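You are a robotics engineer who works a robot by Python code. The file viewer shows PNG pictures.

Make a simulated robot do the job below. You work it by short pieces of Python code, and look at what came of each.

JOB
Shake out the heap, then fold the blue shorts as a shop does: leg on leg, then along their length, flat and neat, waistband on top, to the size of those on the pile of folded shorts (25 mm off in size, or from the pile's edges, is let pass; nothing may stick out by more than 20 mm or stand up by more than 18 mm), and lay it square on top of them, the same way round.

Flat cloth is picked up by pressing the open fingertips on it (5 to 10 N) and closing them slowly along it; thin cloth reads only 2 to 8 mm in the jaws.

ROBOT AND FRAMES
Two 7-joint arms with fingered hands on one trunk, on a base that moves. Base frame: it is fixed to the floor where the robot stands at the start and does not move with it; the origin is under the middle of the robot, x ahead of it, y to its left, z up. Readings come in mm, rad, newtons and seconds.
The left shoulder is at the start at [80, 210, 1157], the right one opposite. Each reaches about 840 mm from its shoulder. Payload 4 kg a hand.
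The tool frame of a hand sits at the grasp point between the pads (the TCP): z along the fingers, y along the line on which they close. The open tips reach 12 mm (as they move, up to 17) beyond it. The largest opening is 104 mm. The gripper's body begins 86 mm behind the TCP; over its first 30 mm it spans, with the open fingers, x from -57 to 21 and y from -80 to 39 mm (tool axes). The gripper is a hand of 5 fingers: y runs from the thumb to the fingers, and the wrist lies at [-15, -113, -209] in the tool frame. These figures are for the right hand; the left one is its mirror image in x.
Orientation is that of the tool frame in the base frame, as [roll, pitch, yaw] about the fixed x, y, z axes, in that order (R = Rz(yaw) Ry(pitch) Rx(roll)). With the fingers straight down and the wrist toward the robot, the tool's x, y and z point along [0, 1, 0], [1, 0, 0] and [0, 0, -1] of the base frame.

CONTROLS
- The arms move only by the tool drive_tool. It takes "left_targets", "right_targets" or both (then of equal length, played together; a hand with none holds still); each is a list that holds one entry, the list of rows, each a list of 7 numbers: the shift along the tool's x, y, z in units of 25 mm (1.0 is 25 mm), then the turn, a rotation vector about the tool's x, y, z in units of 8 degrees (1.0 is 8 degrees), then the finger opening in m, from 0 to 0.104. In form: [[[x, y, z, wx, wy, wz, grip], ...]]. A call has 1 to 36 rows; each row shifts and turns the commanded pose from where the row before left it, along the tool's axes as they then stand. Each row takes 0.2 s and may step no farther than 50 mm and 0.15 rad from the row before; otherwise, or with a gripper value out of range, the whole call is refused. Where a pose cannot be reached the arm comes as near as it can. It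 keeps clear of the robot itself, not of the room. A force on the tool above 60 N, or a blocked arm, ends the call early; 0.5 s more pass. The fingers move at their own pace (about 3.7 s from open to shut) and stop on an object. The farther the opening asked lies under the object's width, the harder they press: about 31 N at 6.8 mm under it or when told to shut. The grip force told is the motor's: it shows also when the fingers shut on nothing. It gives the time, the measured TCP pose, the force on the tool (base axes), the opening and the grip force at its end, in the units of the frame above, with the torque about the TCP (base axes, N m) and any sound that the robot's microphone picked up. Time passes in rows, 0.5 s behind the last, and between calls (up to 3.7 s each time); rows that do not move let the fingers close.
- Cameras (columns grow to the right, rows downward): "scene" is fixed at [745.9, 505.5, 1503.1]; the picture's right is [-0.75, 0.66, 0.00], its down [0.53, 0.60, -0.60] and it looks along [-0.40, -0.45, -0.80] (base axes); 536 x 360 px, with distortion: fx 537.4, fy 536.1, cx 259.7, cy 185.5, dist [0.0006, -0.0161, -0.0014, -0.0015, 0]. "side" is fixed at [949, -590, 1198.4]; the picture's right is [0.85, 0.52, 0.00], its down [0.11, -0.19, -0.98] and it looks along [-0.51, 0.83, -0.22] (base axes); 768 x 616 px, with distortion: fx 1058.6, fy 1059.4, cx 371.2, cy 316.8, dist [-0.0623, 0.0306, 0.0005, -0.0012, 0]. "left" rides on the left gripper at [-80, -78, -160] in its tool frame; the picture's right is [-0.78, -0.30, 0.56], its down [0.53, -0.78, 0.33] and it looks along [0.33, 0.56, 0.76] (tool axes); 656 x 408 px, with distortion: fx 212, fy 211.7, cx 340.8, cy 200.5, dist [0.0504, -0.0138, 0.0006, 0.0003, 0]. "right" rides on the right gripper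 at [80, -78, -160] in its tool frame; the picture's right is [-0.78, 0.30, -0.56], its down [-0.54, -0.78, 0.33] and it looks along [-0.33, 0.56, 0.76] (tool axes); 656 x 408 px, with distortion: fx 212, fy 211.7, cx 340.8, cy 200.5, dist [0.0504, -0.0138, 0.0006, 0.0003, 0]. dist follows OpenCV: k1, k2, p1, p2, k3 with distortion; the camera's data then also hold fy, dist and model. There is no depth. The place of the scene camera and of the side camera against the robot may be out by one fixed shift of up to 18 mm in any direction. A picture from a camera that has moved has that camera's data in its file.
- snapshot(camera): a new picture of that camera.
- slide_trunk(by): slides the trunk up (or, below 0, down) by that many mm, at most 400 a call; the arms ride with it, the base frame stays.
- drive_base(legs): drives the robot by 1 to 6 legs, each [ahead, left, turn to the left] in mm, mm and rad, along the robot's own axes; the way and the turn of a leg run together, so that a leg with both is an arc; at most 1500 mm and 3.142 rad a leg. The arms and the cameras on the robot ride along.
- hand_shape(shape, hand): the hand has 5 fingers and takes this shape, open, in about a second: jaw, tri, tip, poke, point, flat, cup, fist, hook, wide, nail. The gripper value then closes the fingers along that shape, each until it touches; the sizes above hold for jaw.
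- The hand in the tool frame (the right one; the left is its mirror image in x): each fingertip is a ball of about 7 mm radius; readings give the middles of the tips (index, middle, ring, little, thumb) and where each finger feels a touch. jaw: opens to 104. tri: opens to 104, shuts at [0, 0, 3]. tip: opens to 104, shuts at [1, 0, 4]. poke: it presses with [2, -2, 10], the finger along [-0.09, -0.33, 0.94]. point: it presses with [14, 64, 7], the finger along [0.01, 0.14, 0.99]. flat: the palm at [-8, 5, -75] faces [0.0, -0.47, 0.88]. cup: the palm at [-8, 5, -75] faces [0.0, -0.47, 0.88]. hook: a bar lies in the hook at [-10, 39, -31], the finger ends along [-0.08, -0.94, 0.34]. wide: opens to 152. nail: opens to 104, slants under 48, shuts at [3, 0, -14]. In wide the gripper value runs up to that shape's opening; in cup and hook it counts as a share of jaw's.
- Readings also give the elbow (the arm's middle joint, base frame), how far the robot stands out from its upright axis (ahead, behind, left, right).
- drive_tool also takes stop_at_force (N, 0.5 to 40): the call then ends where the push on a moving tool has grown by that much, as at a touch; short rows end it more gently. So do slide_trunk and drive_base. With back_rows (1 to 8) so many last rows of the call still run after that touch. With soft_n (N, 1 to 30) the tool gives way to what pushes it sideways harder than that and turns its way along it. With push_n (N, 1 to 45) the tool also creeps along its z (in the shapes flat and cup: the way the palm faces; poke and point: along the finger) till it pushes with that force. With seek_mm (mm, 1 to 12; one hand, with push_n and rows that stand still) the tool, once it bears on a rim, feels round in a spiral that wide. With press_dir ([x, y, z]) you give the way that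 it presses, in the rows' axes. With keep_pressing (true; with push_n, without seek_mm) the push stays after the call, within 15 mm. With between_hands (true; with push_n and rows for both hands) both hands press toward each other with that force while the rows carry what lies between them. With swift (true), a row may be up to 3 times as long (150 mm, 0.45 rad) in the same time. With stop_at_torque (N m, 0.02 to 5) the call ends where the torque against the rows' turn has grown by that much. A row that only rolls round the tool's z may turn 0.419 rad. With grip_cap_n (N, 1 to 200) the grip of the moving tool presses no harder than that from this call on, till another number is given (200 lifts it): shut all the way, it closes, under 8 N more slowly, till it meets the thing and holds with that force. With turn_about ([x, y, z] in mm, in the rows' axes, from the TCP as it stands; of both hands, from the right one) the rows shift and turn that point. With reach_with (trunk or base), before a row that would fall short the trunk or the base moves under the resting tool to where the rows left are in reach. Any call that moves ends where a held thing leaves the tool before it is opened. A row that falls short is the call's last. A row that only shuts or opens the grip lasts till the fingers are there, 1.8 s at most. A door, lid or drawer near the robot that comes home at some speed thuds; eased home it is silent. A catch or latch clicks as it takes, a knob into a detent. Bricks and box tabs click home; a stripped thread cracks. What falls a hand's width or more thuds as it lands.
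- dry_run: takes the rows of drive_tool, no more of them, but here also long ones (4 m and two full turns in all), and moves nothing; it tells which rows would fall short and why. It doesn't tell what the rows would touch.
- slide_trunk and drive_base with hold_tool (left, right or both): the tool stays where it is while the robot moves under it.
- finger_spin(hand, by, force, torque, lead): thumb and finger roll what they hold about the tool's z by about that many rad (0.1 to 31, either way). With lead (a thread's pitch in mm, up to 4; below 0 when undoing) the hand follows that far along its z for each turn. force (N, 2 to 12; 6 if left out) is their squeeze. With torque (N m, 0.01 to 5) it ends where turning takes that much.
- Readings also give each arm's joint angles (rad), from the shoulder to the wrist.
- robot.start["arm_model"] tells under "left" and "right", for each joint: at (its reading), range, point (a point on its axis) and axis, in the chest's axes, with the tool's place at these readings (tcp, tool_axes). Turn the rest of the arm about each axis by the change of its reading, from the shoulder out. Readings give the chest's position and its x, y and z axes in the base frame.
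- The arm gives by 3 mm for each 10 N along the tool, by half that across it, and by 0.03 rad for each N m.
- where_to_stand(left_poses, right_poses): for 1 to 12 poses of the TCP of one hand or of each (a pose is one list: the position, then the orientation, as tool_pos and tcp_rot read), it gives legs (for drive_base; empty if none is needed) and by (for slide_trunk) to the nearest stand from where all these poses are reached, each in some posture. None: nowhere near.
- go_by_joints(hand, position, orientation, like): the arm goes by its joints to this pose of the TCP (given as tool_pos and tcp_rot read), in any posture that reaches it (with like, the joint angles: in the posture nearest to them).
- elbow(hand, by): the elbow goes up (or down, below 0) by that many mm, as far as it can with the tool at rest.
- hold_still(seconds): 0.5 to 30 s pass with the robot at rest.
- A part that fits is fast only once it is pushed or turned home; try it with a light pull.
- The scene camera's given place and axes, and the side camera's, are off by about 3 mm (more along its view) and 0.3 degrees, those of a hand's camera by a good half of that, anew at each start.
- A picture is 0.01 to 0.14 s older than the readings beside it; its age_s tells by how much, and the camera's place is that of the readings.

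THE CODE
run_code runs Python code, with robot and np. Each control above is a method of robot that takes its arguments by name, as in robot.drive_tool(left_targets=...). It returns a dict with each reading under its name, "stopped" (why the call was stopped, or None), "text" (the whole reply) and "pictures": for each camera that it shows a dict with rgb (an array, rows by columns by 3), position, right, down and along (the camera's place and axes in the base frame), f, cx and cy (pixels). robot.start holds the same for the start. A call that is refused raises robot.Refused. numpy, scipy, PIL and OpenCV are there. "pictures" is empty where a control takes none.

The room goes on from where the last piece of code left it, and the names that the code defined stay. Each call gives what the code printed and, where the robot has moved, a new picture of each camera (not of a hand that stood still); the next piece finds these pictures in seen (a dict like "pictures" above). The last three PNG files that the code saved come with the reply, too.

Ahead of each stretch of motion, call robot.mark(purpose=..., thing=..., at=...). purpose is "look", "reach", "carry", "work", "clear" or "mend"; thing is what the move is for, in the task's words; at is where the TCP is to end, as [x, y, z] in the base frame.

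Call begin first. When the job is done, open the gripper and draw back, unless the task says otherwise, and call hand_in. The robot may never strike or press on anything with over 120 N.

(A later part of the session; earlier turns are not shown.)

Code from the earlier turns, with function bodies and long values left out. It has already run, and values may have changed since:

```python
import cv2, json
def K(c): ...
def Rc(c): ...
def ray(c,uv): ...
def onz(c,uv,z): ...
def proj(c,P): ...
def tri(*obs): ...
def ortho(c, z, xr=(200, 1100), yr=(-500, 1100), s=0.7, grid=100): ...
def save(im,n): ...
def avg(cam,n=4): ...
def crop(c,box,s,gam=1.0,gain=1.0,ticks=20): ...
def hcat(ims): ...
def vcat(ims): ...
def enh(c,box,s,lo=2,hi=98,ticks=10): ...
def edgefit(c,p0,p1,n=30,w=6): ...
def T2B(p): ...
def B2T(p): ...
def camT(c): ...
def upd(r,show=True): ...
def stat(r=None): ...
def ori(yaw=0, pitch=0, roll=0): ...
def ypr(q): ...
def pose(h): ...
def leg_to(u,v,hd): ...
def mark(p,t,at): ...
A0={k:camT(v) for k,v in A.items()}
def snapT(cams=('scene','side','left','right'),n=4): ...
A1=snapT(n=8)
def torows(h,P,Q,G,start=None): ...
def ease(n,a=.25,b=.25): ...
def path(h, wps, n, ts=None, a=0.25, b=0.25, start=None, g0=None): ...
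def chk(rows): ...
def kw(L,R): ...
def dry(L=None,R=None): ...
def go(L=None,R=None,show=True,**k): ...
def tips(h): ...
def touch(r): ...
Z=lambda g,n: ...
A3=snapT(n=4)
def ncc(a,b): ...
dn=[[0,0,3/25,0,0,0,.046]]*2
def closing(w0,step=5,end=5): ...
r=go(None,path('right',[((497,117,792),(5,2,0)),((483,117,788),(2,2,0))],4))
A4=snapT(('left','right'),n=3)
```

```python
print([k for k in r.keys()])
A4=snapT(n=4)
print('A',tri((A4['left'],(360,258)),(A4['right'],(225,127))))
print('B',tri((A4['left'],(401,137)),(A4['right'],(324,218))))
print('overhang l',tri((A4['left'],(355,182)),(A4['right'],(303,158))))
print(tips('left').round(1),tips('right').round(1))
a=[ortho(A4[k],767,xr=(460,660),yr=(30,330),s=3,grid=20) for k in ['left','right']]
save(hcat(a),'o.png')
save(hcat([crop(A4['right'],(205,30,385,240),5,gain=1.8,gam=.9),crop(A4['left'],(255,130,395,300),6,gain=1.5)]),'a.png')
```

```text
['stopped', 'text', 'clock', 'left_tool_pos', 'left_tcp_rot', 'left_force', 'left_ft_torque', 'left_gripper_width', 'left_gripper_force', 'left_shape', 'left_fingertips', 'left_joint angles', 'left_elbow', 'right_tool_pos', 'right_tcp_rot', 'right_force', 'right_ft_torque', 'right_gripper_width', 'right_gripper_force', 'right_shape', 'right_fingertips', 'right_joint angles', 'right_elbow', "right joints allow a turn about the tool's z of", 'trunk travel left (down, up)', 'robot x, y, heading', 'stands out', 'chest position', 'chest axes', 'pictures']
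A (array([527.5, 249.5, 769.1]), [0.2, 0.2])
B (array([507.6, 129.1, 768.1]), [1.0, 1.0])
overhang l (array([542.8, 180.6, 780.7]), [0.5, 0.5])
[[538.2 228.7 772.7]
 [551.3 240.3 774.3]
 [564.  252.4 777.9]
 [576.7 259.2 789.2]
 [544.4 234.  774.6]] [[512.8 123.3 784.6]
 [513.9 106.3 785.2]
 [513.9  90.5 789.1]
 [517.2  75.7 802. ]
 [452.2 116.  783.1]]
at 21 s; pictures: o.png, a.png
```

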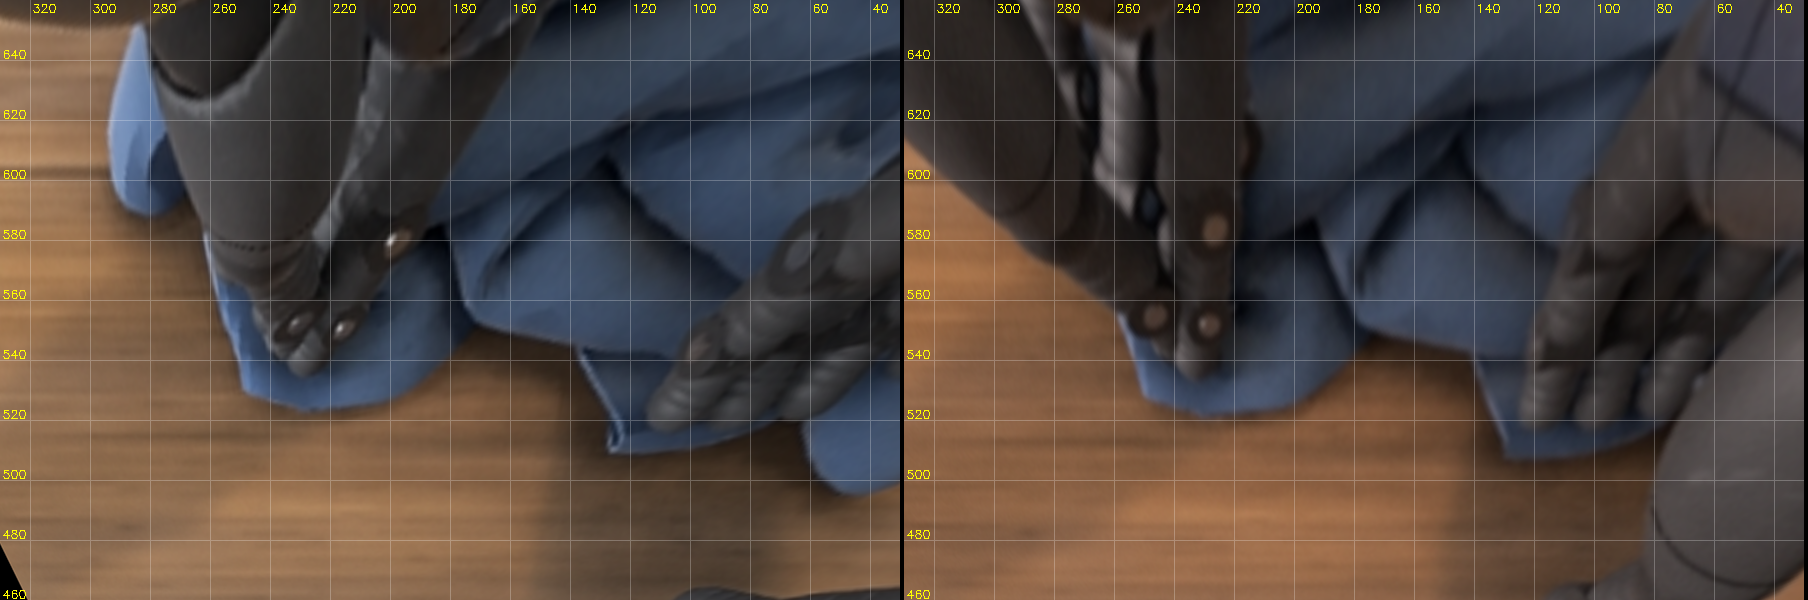

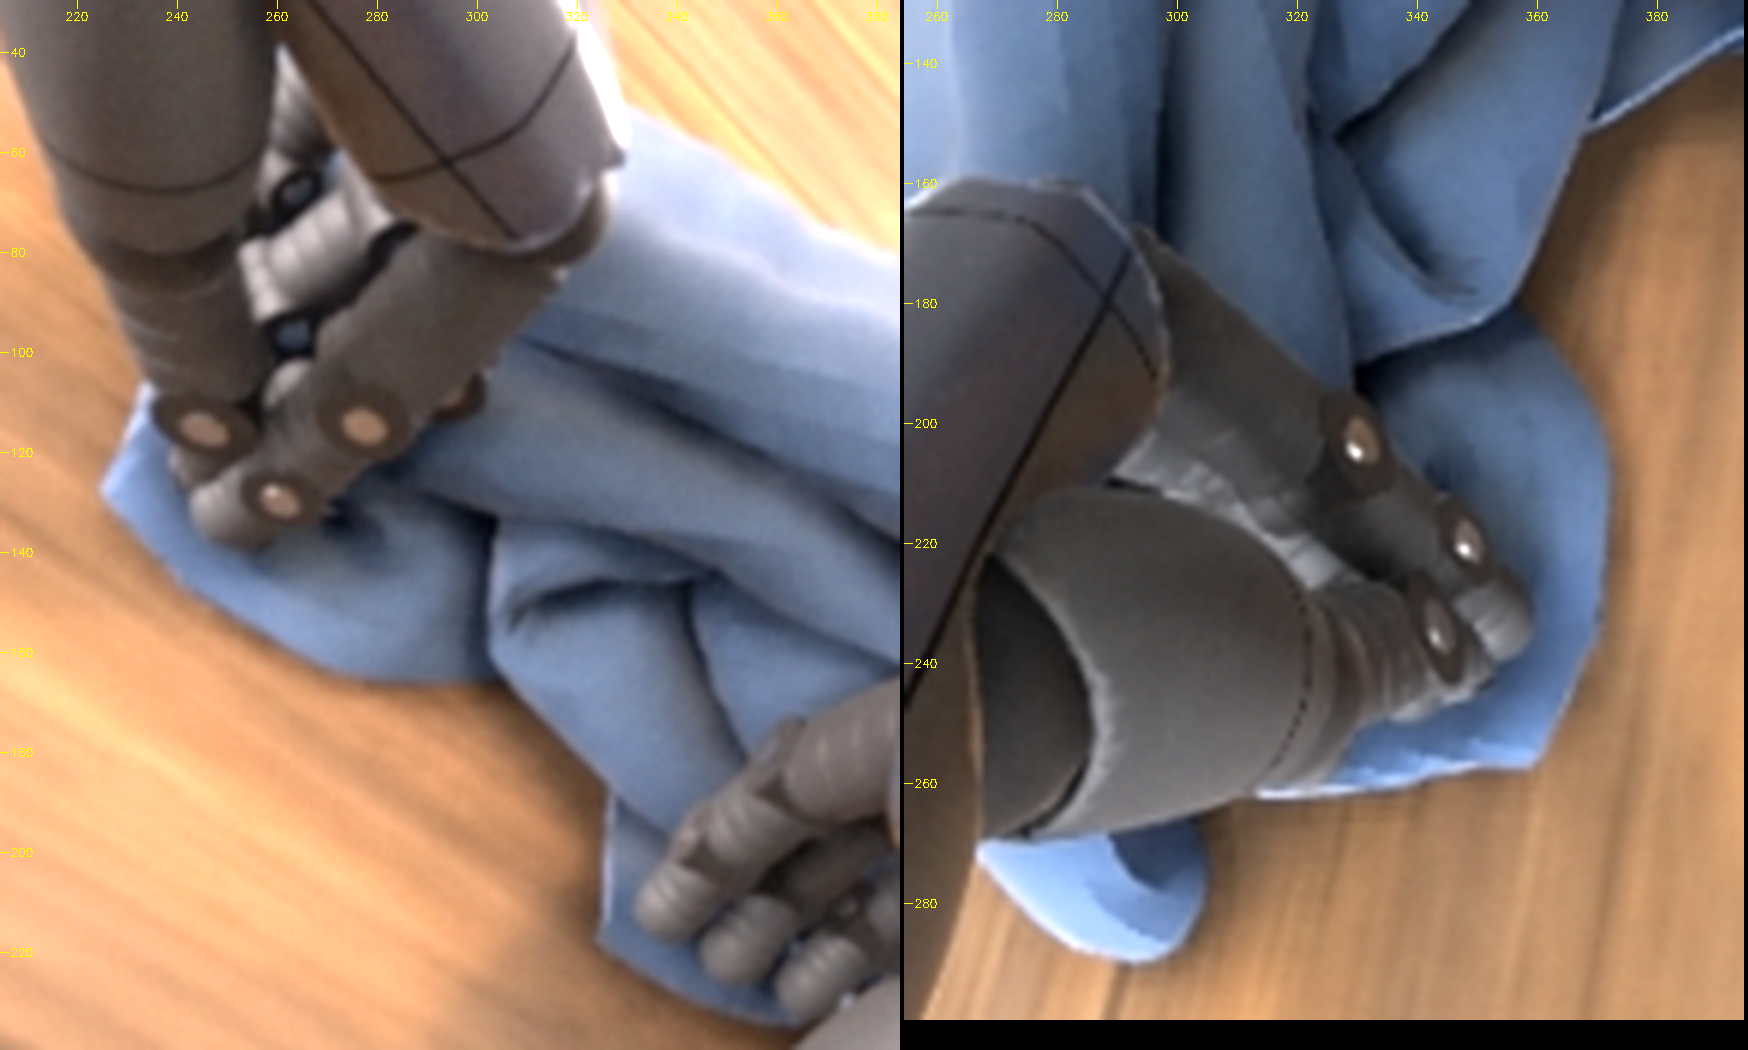

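```python
mark('mend','waistband ends of the blue shorts',[508,287,776])
r=go(None,path('right',[((491,116,778),(2,-1,0))],4))
pl,ql=pose('left')
L=Z(0.0,4)+path('left',[((508,287,pl[2]),ypr(ql))],8)
r=go(L,Z(.046,len(L)),push_n=6);print(tips('left').round(1),tips('right').round(1))
def look2(xr,yr,z=767,s=3,n=3,cams=('left','right'),grid=20):
    C=snapT(n=n);save(hcat([ortho(C[k],z,xr=xr,yr=yr,s=s,grid=grid) for k in cams]),'o.png');return C
A5=look2((440,660),(30,340))
```

```text
stopped: None clock 22.7
left T [541.4 237.1 776.5] ypr [-55.    2.6   0.3] F [ 0.6 -0.4  3.6] w 0.0 gf 31.2 elb [216. 475. 925.]
right T [490.4 116.4 778.4] ypr [ 2.  -0.9  0. ] F [-0.4  0.1  2.3] w 45.2 gf 0.1 elb [ 95.  58. 901.]
base T [ 21. 111.] hd -0.2 chest z 1156.4
stopped: None clock 25.7
left T [509.3 284.8 775.2] ypr [-55.1   3.    0.3] F [ 3.7 -4.7  7. ] w 0.0 gf 30.6 elb [169. 482. 912.]
right T [491.  116.4 775.1] ypr [ 2.  -0.6  0. ] F [-0.5 -0.9  5.9] w 45.2 gf 0.1 elb [ 94.  55. 900.]
base T [ 21. 112.] hd -0.2 chest z 1156.4
[[505.6 276.6 770.9]
 [519.1 287.2 772.4]
 [531.9 300.3 776.4]
 [544.5 307.2 787.7]
 [511.4 281.8 773.4]] [[520.5 123.1 770.3]
 [521.6 106.1 770.8]
 [522.5  89.7 773. ]
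 [525.8  75.6 787.5]
 [459.9 115.6 771.5]]
at 26 s; pictures: scene, right, left, side, o.png
```

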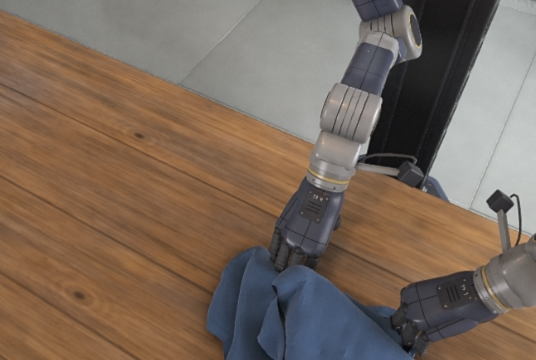

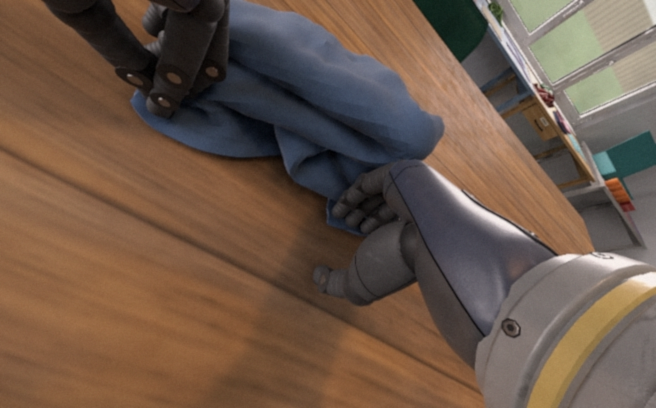

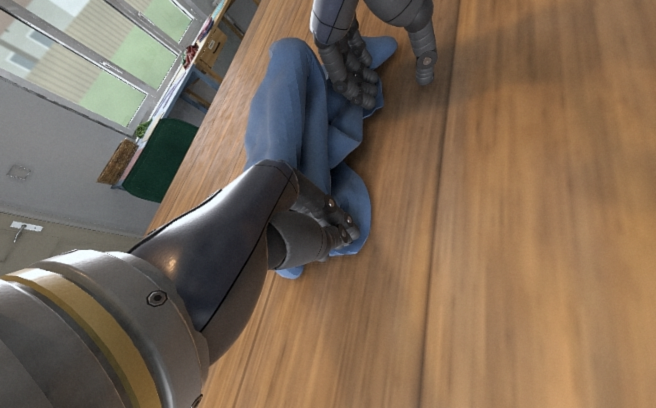

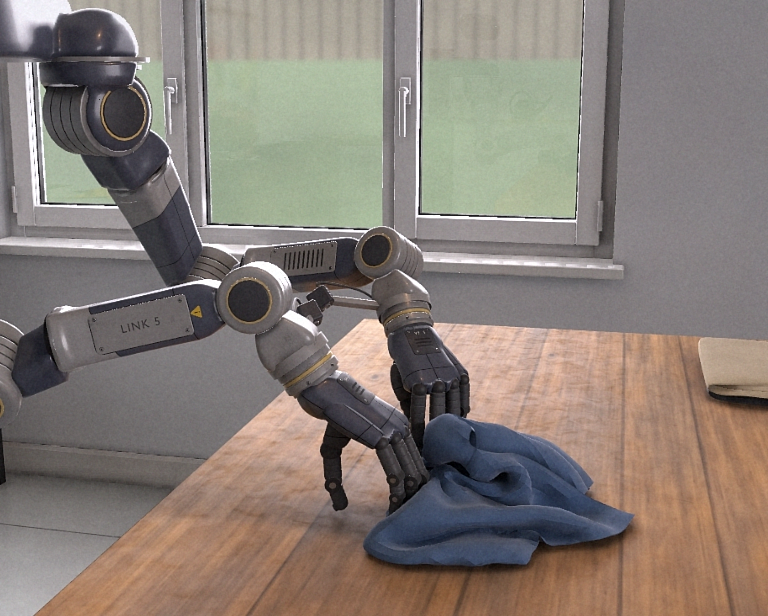

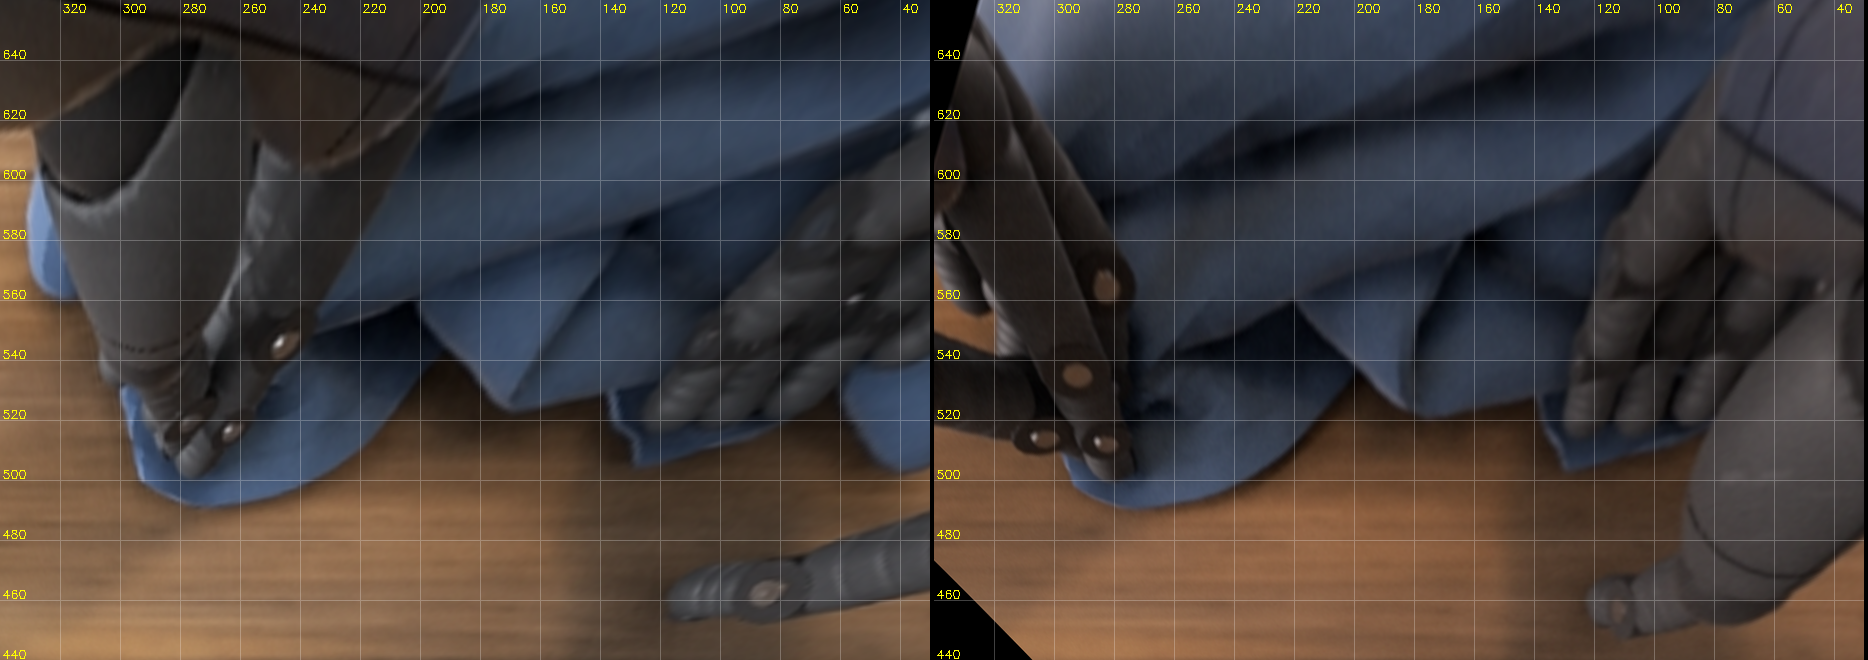

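```python
stat()
mark('mend','left waistband end of the blue shorts',[514,255,776])
L=path('left',[((509,283,790),(-60,2,0),0),((512,262,794),(-76,1,0),48),((514,256,790),(-79,1,0),48),((514,255,779),(-80,1,0),48)],14,ts=[.15,.6,.8,1],a=.1,b=.15)
r=go(L,None)
r=go(Z(.048,5),None,push_n=8);print(tips('left').round(1))
A6=look2((440,660),(30,340))
save(hcat([crop(A6['right'],(100,30,330,220),4,gain=1.7,gam=.9),crop(A6['left'],(270,130,420,320),4,gain=1.5)]),'a.png')
```

```text
stopped: None clock 25.7
left T [509.3 284.8 775.2] ypr [-55.1   3.    0.3] F [ 3.7 -4.7  7. ] w 0.0 gf 30.6 elb [169. 482. 912.]
right T [491.  116.4 775.1] ypr [ 2.  -0.6  0. ] F [-0.5 -0.9  5.9] w 45.2 gf 0.1 elb [ 94.  55. 900.]
base T [ 21. 112.] hd -0.2 chest z 1156.4
stopped: None clock 29.1
left T [514.  257.3 776.6] ypr [-80.    0.7   0. ] F [0.2 0.2 4. ] w 47.2 gf 0.1 elb [233. 488. 943.]
right T [491.1 116.3 774.8] ypr [ 2.  -0.7  0. ] F [-0.1 -1.5  5.3] w 45.6 gf 0.0 elb [ 94.  55. 900.]
base T [ 21. 112.] hd -0.2 chest z 1156.4
stopped: None clock 30.4
left T [513.8 257.5 775.7] ypr [-80.    1.    0.1] F [1.  2.  8.4] w 47.2 gf 0.1 elb [231. 487. 942.]
right T [491.  116.7 774.6] ypr [ 1.9 -0.6  0. ] F [-0.2 -1.4  5.6] w 46.0 gf 0.1 elb [ 94.  55. 900.]
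base T [ 21. 112.] hd -0.2 chest z 1156.4
[[513.5 225.6 771.4]
 [530.2 229.1 772.5]
 [546.1 231.3 776.9]
 [561.3 231.1 788.3]
 [508.4 289.4 772.5]]
at 30 s; pictures: scene, left, side, o.png, a.png
```

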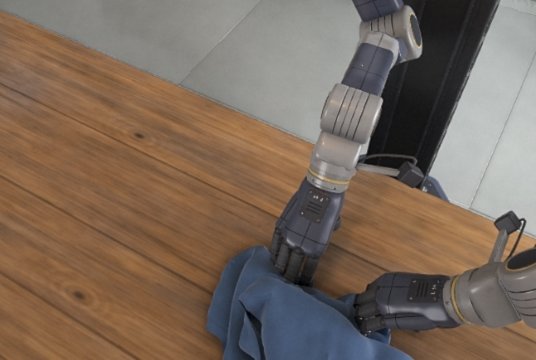

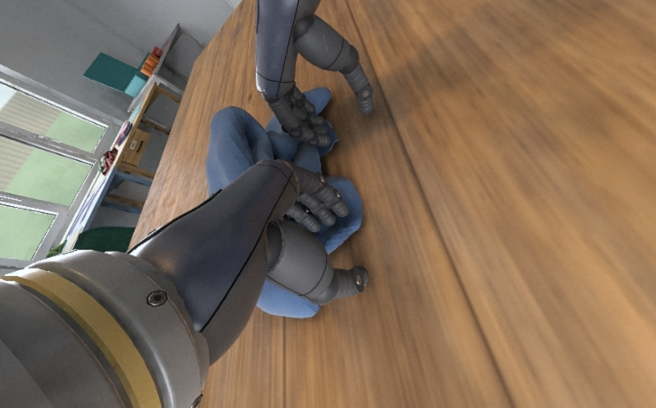

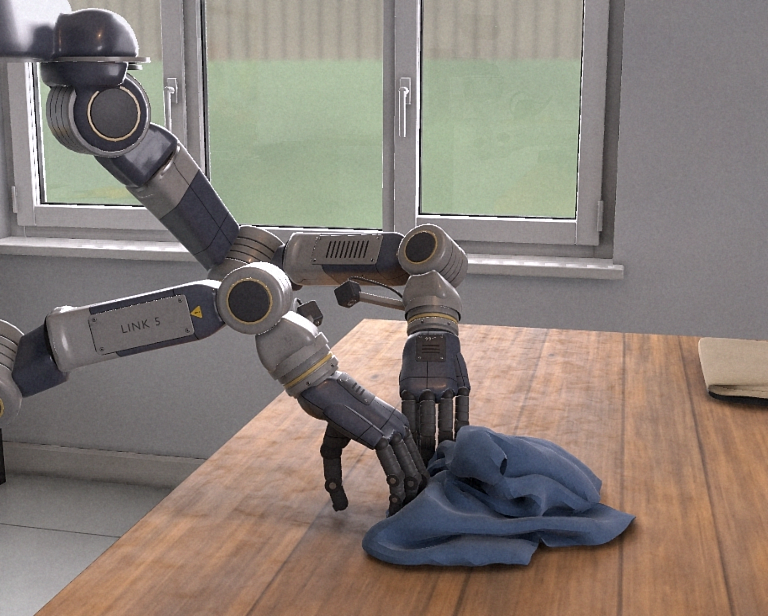

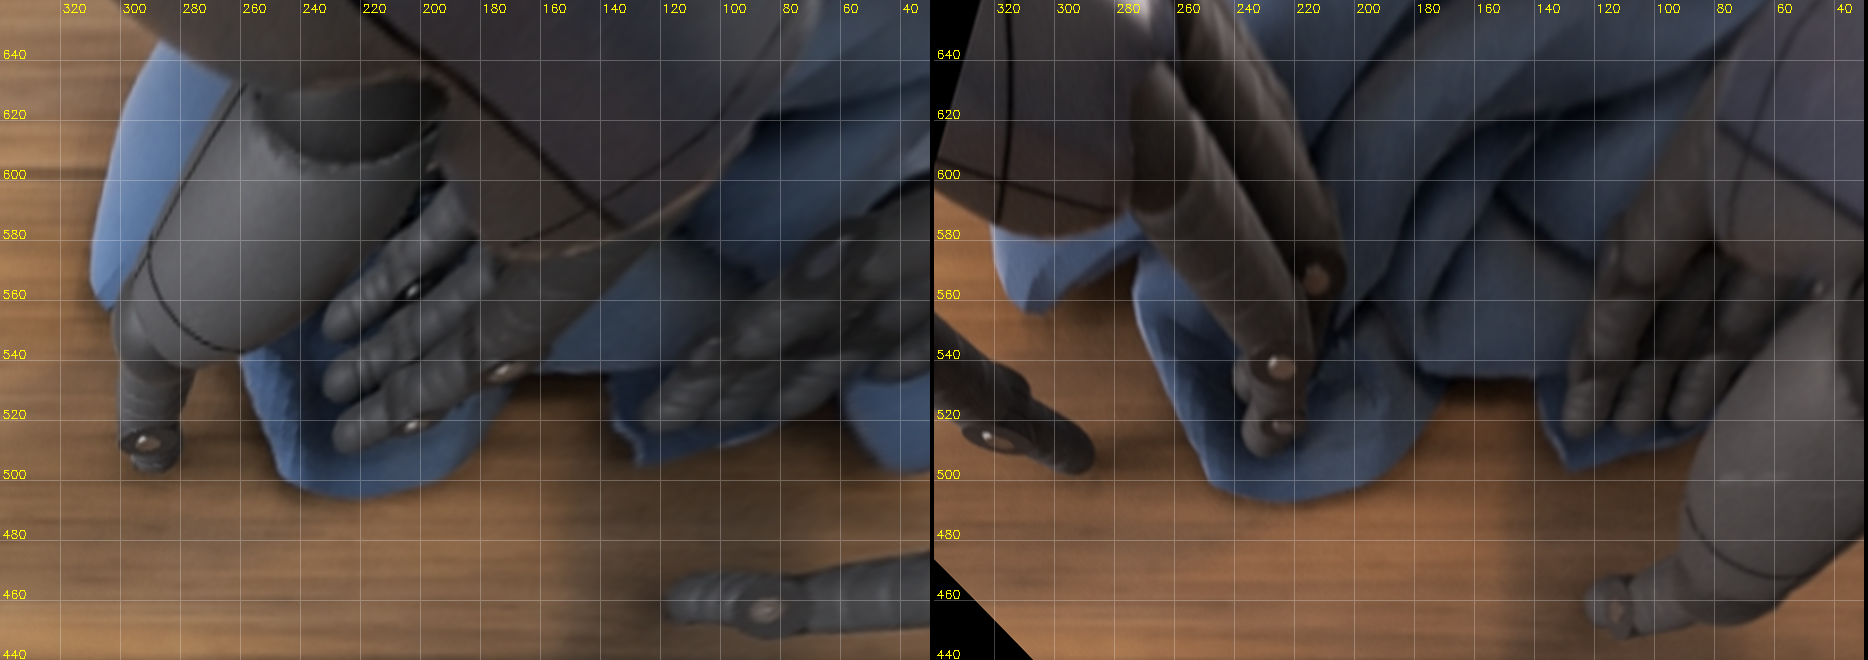

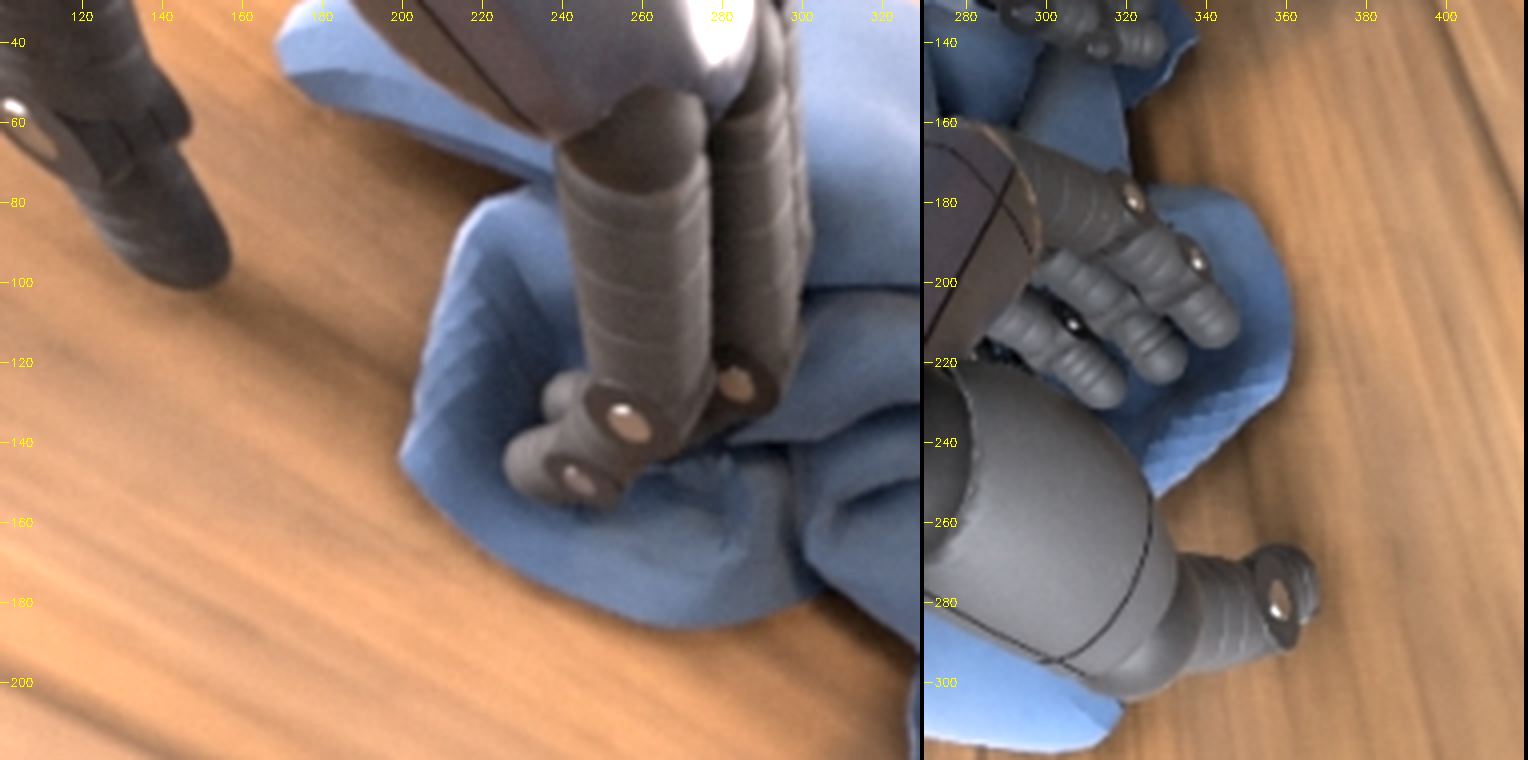

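```python
mark('mend','left waistband end of the blue shorts',[514,255,773])
pl,ql=pose('left');f=pl+ql.apply([3,30,4]);q2=ori(-80,8,0);p2=f-q2.apply([3,30,4]);print(p2)
r=go(path('left',[(p2,(-80,8,0),48)],3)+Z(.048,5),None,push_n=8);print(tips('left').round(1),r['left_fingertips'],r['left_ft_torque'])
A7=snapT(('left','right'),3)
save(hcat([crop(A7['right'],(100,30,330,220),4,gain=1.7,gam=.9),crop(A7['left'],(270,130,420,320),4,gain=1.5)]),'a.png')
```

```text
[513.75838643 257.67232812 772.02025756]
stopped: None clock 32.5
left T [513.4 258.6 776.1] ypr [-80.2   7.3  -0.1] F [ 0.9 -1.8  6.5] w 48.4 gf 0.1 elb [219. 484. 932.]
right T [491.3 116.3 774.8] ypr [ 1.9 -0.6  0. ] F [ 0.4 -2.1  5.9] w 45.2 gf 0.1 elb [ 94.  55. 900.]
base T [ 21. 111.] hd -0.2 chest z 1156.4
[[513.1 226.5 775.3]
 [529.7 230.  776.2]
 [545.8 232.6 779.3]
 [560.8 234.8 793.1]
 [508.3 290.  769.4]] [[-5.8, 31.3, 4.8], [11.2, 30.7, 3.8], [27.5, 31.3, 0.7], [42.6, 33.4, -12.9], [0.3, -32.4, 2.6]] [0.82, 0.4, 0.15]
at 33 s; pictures: scene, left, side, a.png
```

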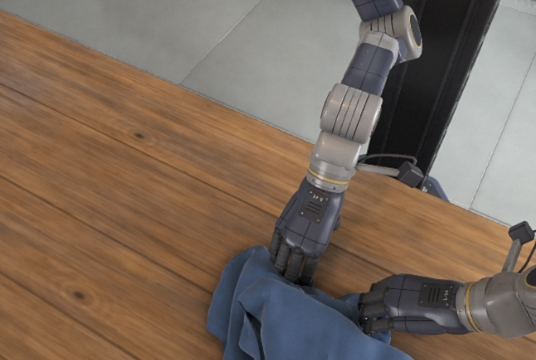

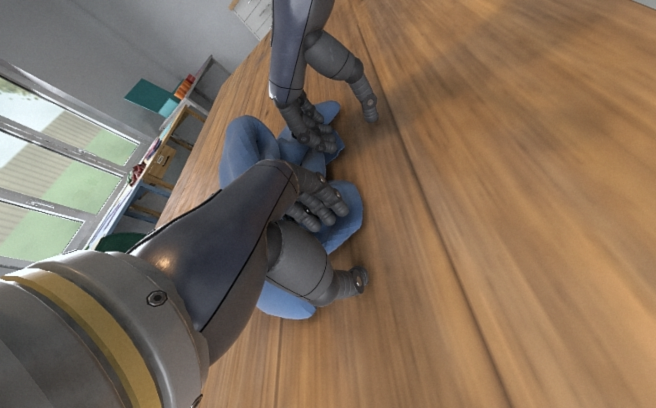

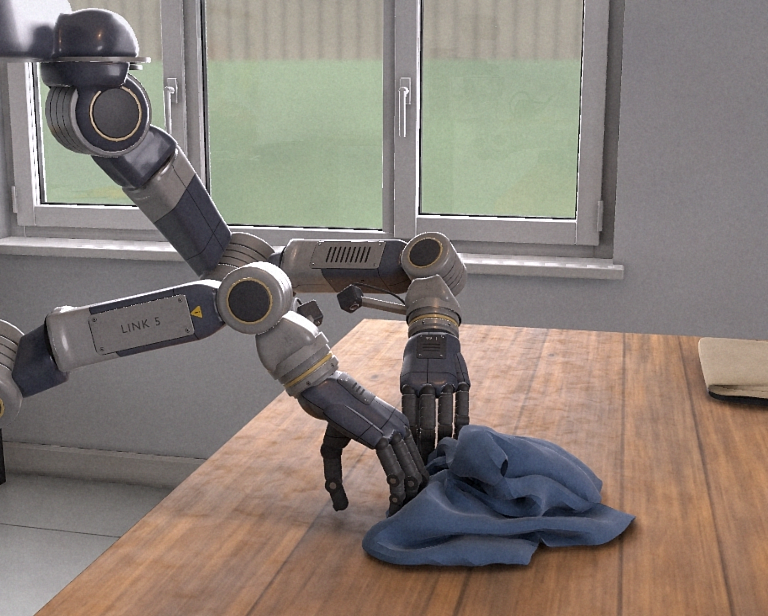

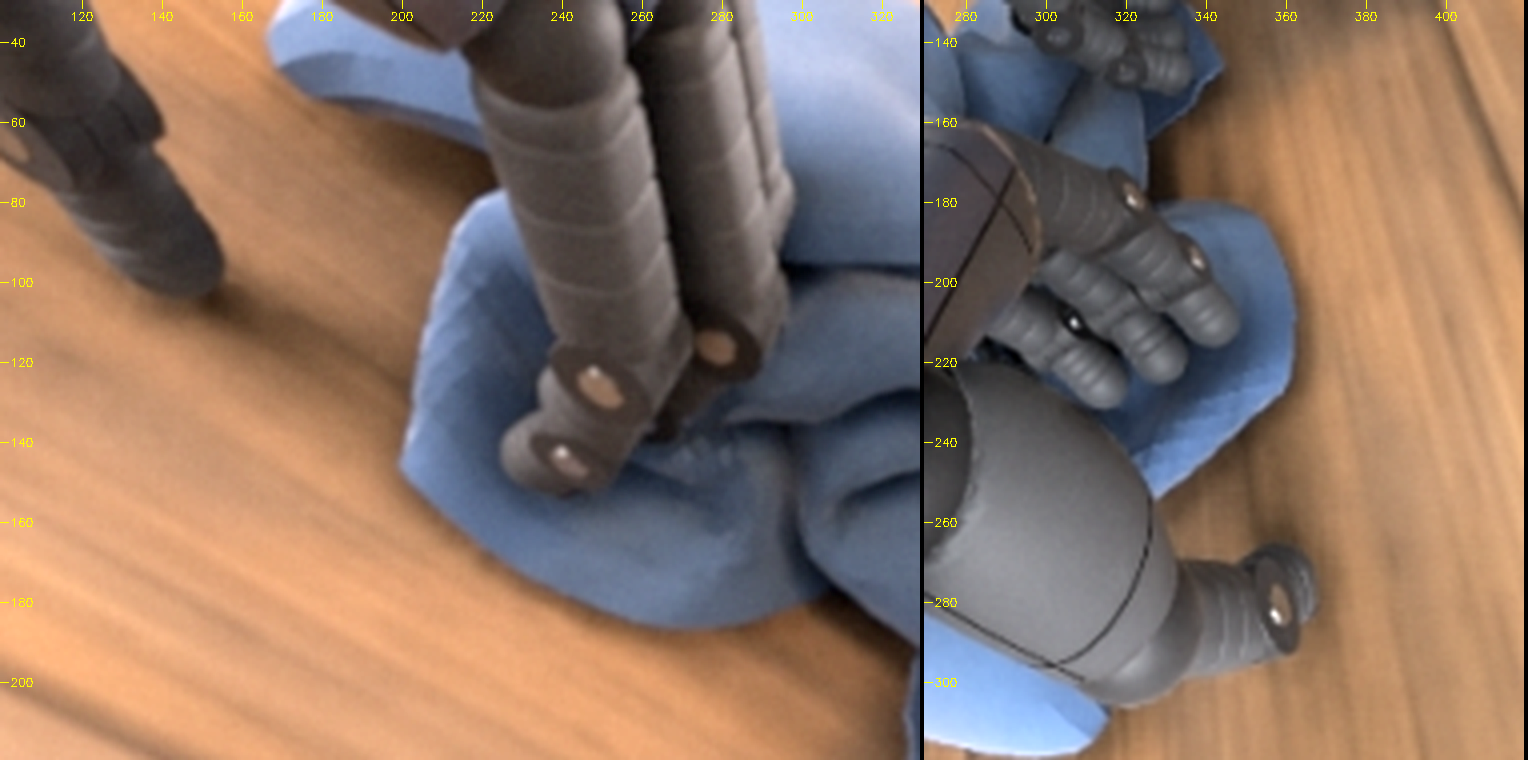

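```python
rows=closing(48,step=5,end=5)
for i in range(3,6): rows[i]=list(rows[i]); 
pl,ql=pose('left');w=np.degrees((ori(-80,7.3,0).inv()*ori(-80,8.3,0)).as_rotvec())/8
for i in range(3,6): rows[i][3:6]=[float(x) for x in w]
r=go(rows,None,push_n=8);print(tips('left').round(1),r['left_fingertips'])
A8=snapT(('left','right'),3)
save(hcat([crop(A8['right'],(100,30,330,220),4,gain=1.7,gam=.9),crop(A8['left'],(270,130,420,320),4,gain=1.5)]),'a.png')
```

```text
stopped: stopped in row 9 (left hand): the held thing left the tool; the commanded pose is now the measured one clock 36.1
left T [513.6 254.6 773.9] ypr [-80.   11.3   0.1] F [ 1.8 -1.4  4.8] w 3.5 gf 0.1 elb [210. 478. 925.]
right T [490.7 117.1 774.9] ypr [ 2.  -0.6  0. ] F [-0.9  0.4  4. ] w 45.6 gf 0.1 elb [ 94.  55. 900.]
base T [ 21. 112.] hd -0.2 chest z 1156.3
[[509.8 241.4 772.6]
 [526.6 242.8 773.5]
 [542.6 252.7 775.1]
 [555.3 257.7 787.6]
 [514.  253.2 773.3]] [[-6.0, 11.8, 3.7], [10.8, 13.5, 3.1], [28.3, 7.0, 0.2], [41.7, 6.8, -12.5], [0.2, 1.3, 0.9]]
at 36 s; pictures: scene, left, side, a.png
```

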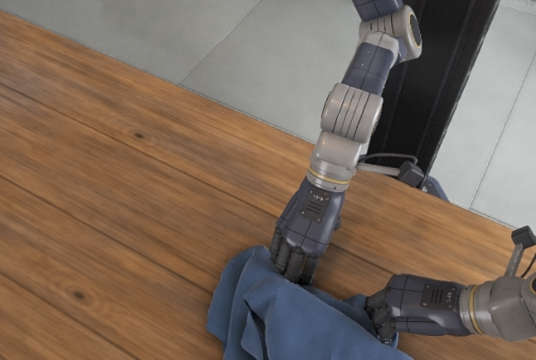

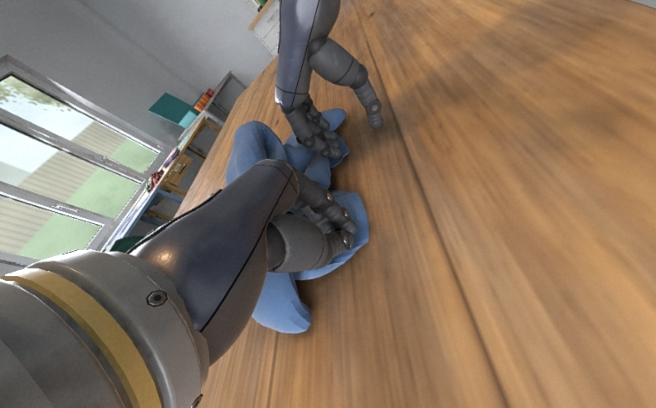

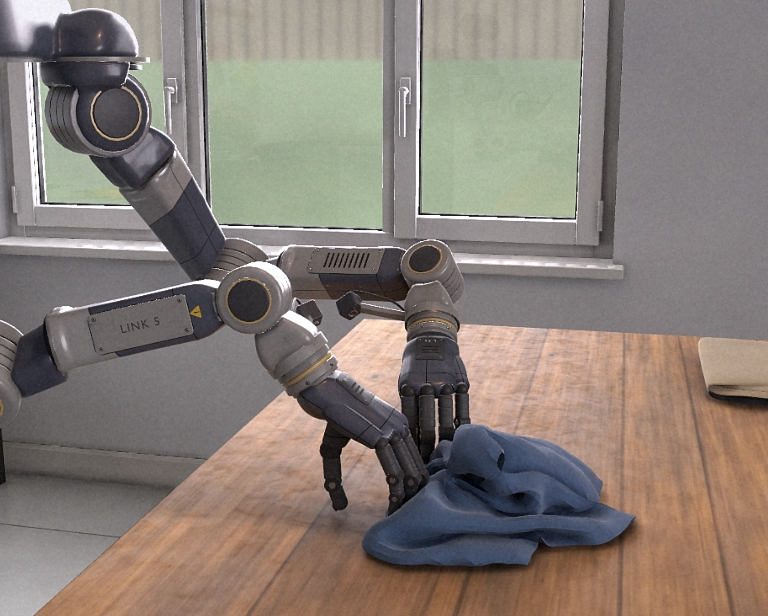

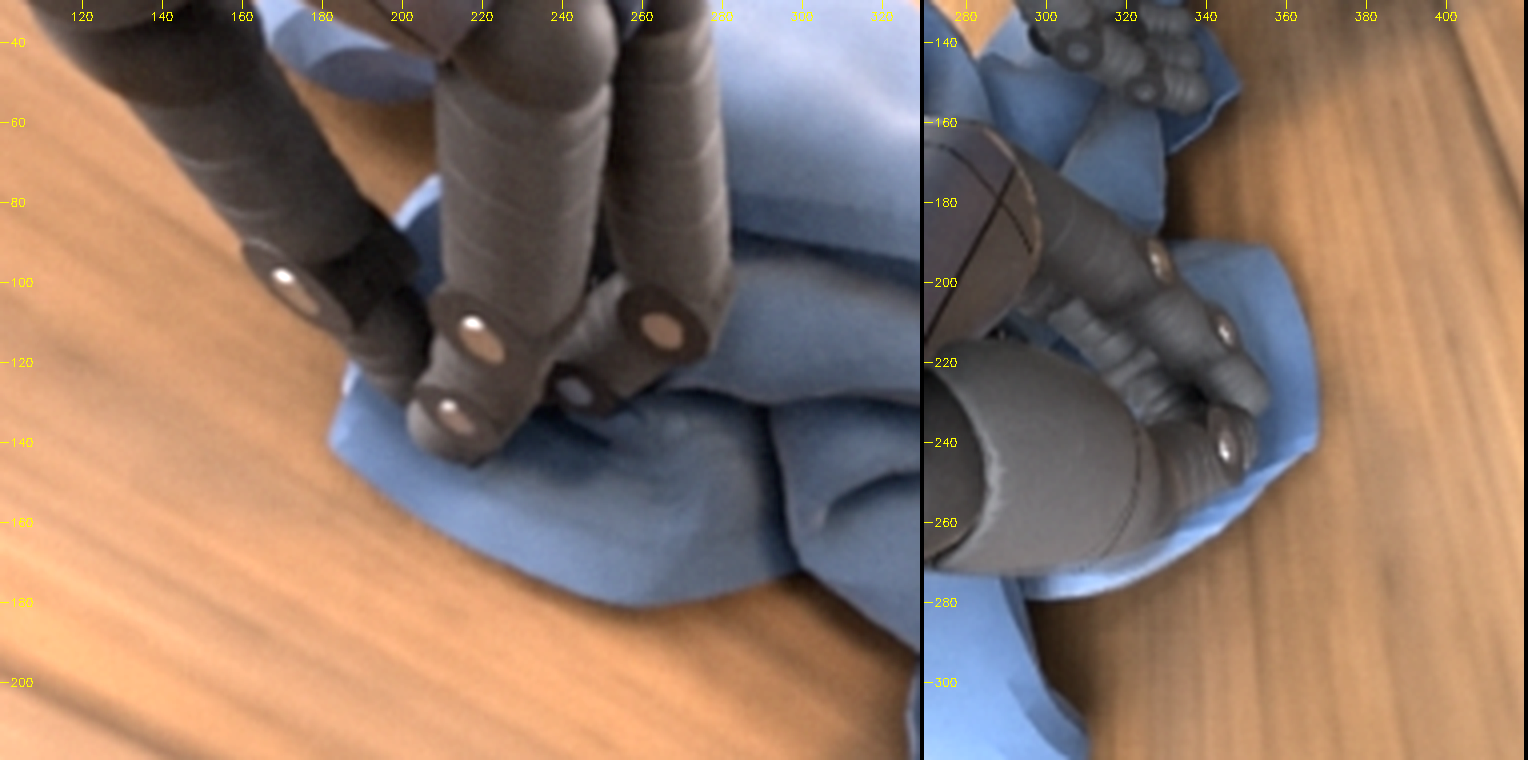

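```python
mark('mend','left waistband end of the blue shorts',[450,350,774])
pl,ql=pose('left')
L=Z(0.0,2)+path('left',[((450,350,pl[2]),(-65,5,0))],9)
r=go(L,None,push_n=6)
mark('mend','left waistband end of the blue shorts',[468,318,860])
r=go(path('left',[((450,350,830),(-63,4,0),0),((455,342,862),(-60,2,0),90),((468,318,860),(-55,1,0),90)],14,ts=[.3,.6,1]),None)
A9=look2((380,700),(30,430),s=2.3)
```

```text
stopped: None clock 39.1
left T [451.1 347.8 772.9] ypr [-65.2   5.2   0. ] F [ 4.1 -2.7  8.3] w 0.0 gf 31.3 elb [117. 470. 897.]
right T [490.6 116.7 775. ] ypr [ 2.  -0.6  0. ] F [-1.2  1.1  4.7] w 44.9 gf 0.1 elb [ 94.  55. 900.]
base T [ 21. 112.] hd -0.2 chest z 1156.4
stopped: None clock 42.5
left T [468.3 319.4 856. ] ypr [-55.    0.4   0. ] F [1.2 0.  0.6] w 91.3 gf 0.1 elb [160. 499. 922.]
right T [490.8 116.9 774.7] ypr [ 2.  -0.6  0. ] F [-0.2  0.9  4.3] w 46.0 gf 0.0 elb [ 94.  55. 899.]
base T [ 21. 112.] hd -0.2 chest z 1156.2
at 43 s; pictures: scene, left, side, o.png
```

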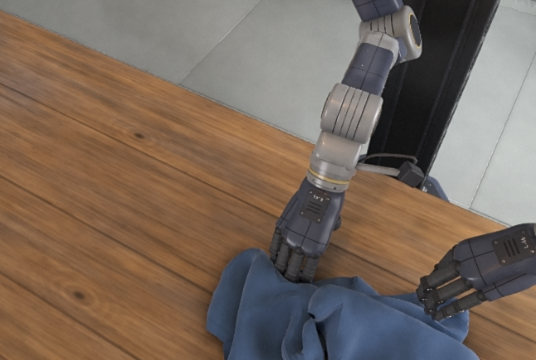

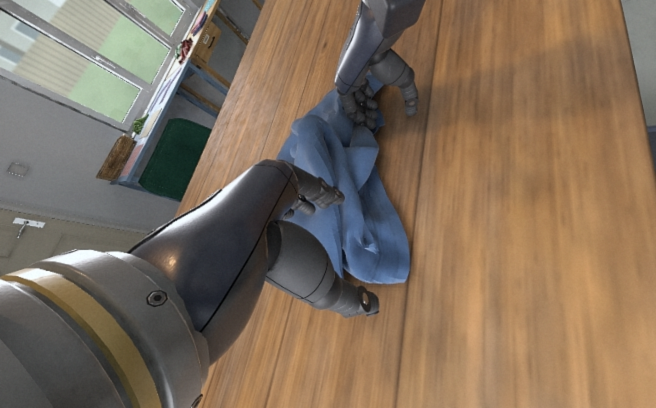

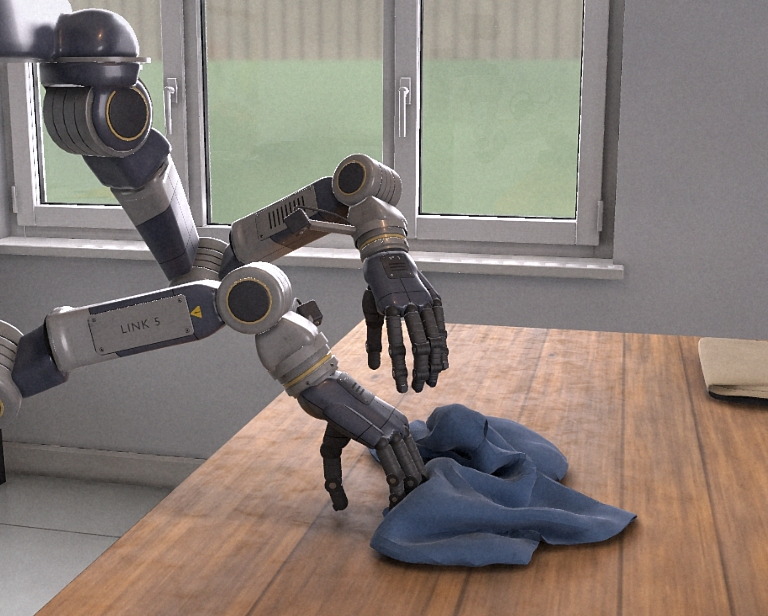

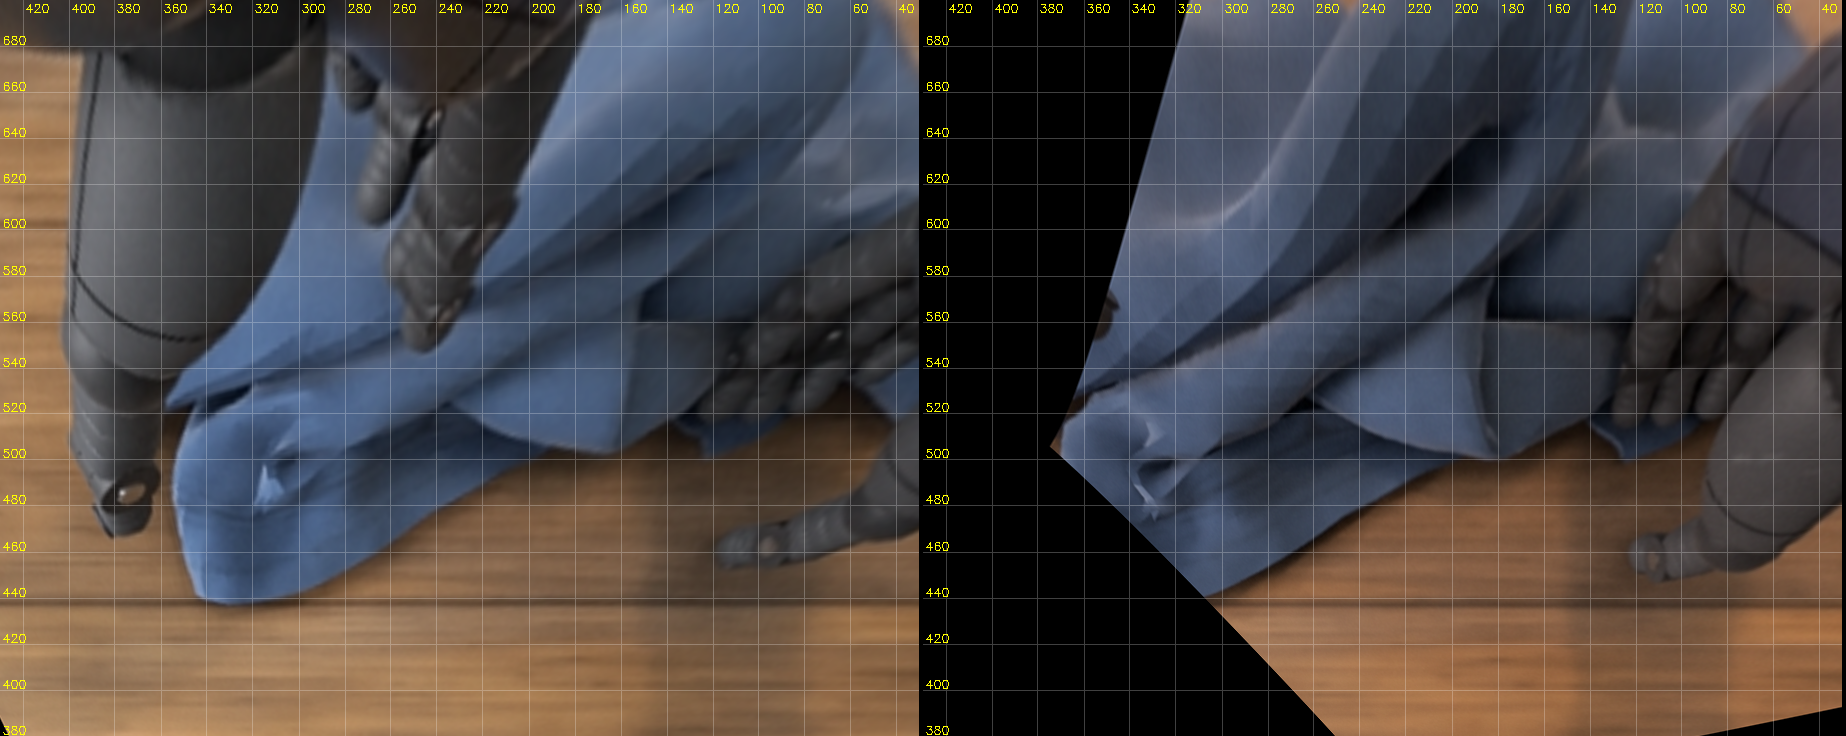

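```python
mark('reach','left waistband end of the blue shorts',[470,291,774])
r=go(path('left',[((470,292,815),(-63,1.5,0),76),((470,290,778),(-64,1.5,0),76)],7),None)
r=go(Z(.076,5),None,push_n=9);print(tips('left').round(1))
A10=look2((380,700),(30,430),s=2.3)
```

```text
stopped: None clock 44.6
left T [469.9 290.2 779. ] ypr [-63.5   1.6   0.1] F [ 1.3 -0.8  2.2] w 77.2 gf 0.0 elb [148. 472. 902.]
right T [490.7 116.8 774.9] ypr [ 2.  -0.6  0. ] F [-0.8  0.8  5.3] w 45.2 gf 0.0 elb [ 94.  55. 900.]
base T [ 21. 112.] hd -0.2 chest z 1156.7
stopped: None clock 46.2
left T [470.  289.7 774.9] ypr [-63.6   1.9   0.3] F [ 1.1 -0.4  6.9] w 72.9 gf 0.2 elb [147. 470. 900.]
right T [490.6 116.8 774.8] ypr [ 2.  -0.6  0. ] F [-0.5  0.7  4.6] w 45.6 gf 0.0 elb [ 94.  55. 900.]
base T [ 21. 112.] hd -0.2 chest z 1156.7
[[485.2 245.6 772.5]
 [499.5 253.6 772.6]
 [515.4 260.7 776.6]
 [528.5 266.9 790.5]
 [450.2 330.6 770.9]]
at 47 s; pictures: scene, left, side, o.png
```

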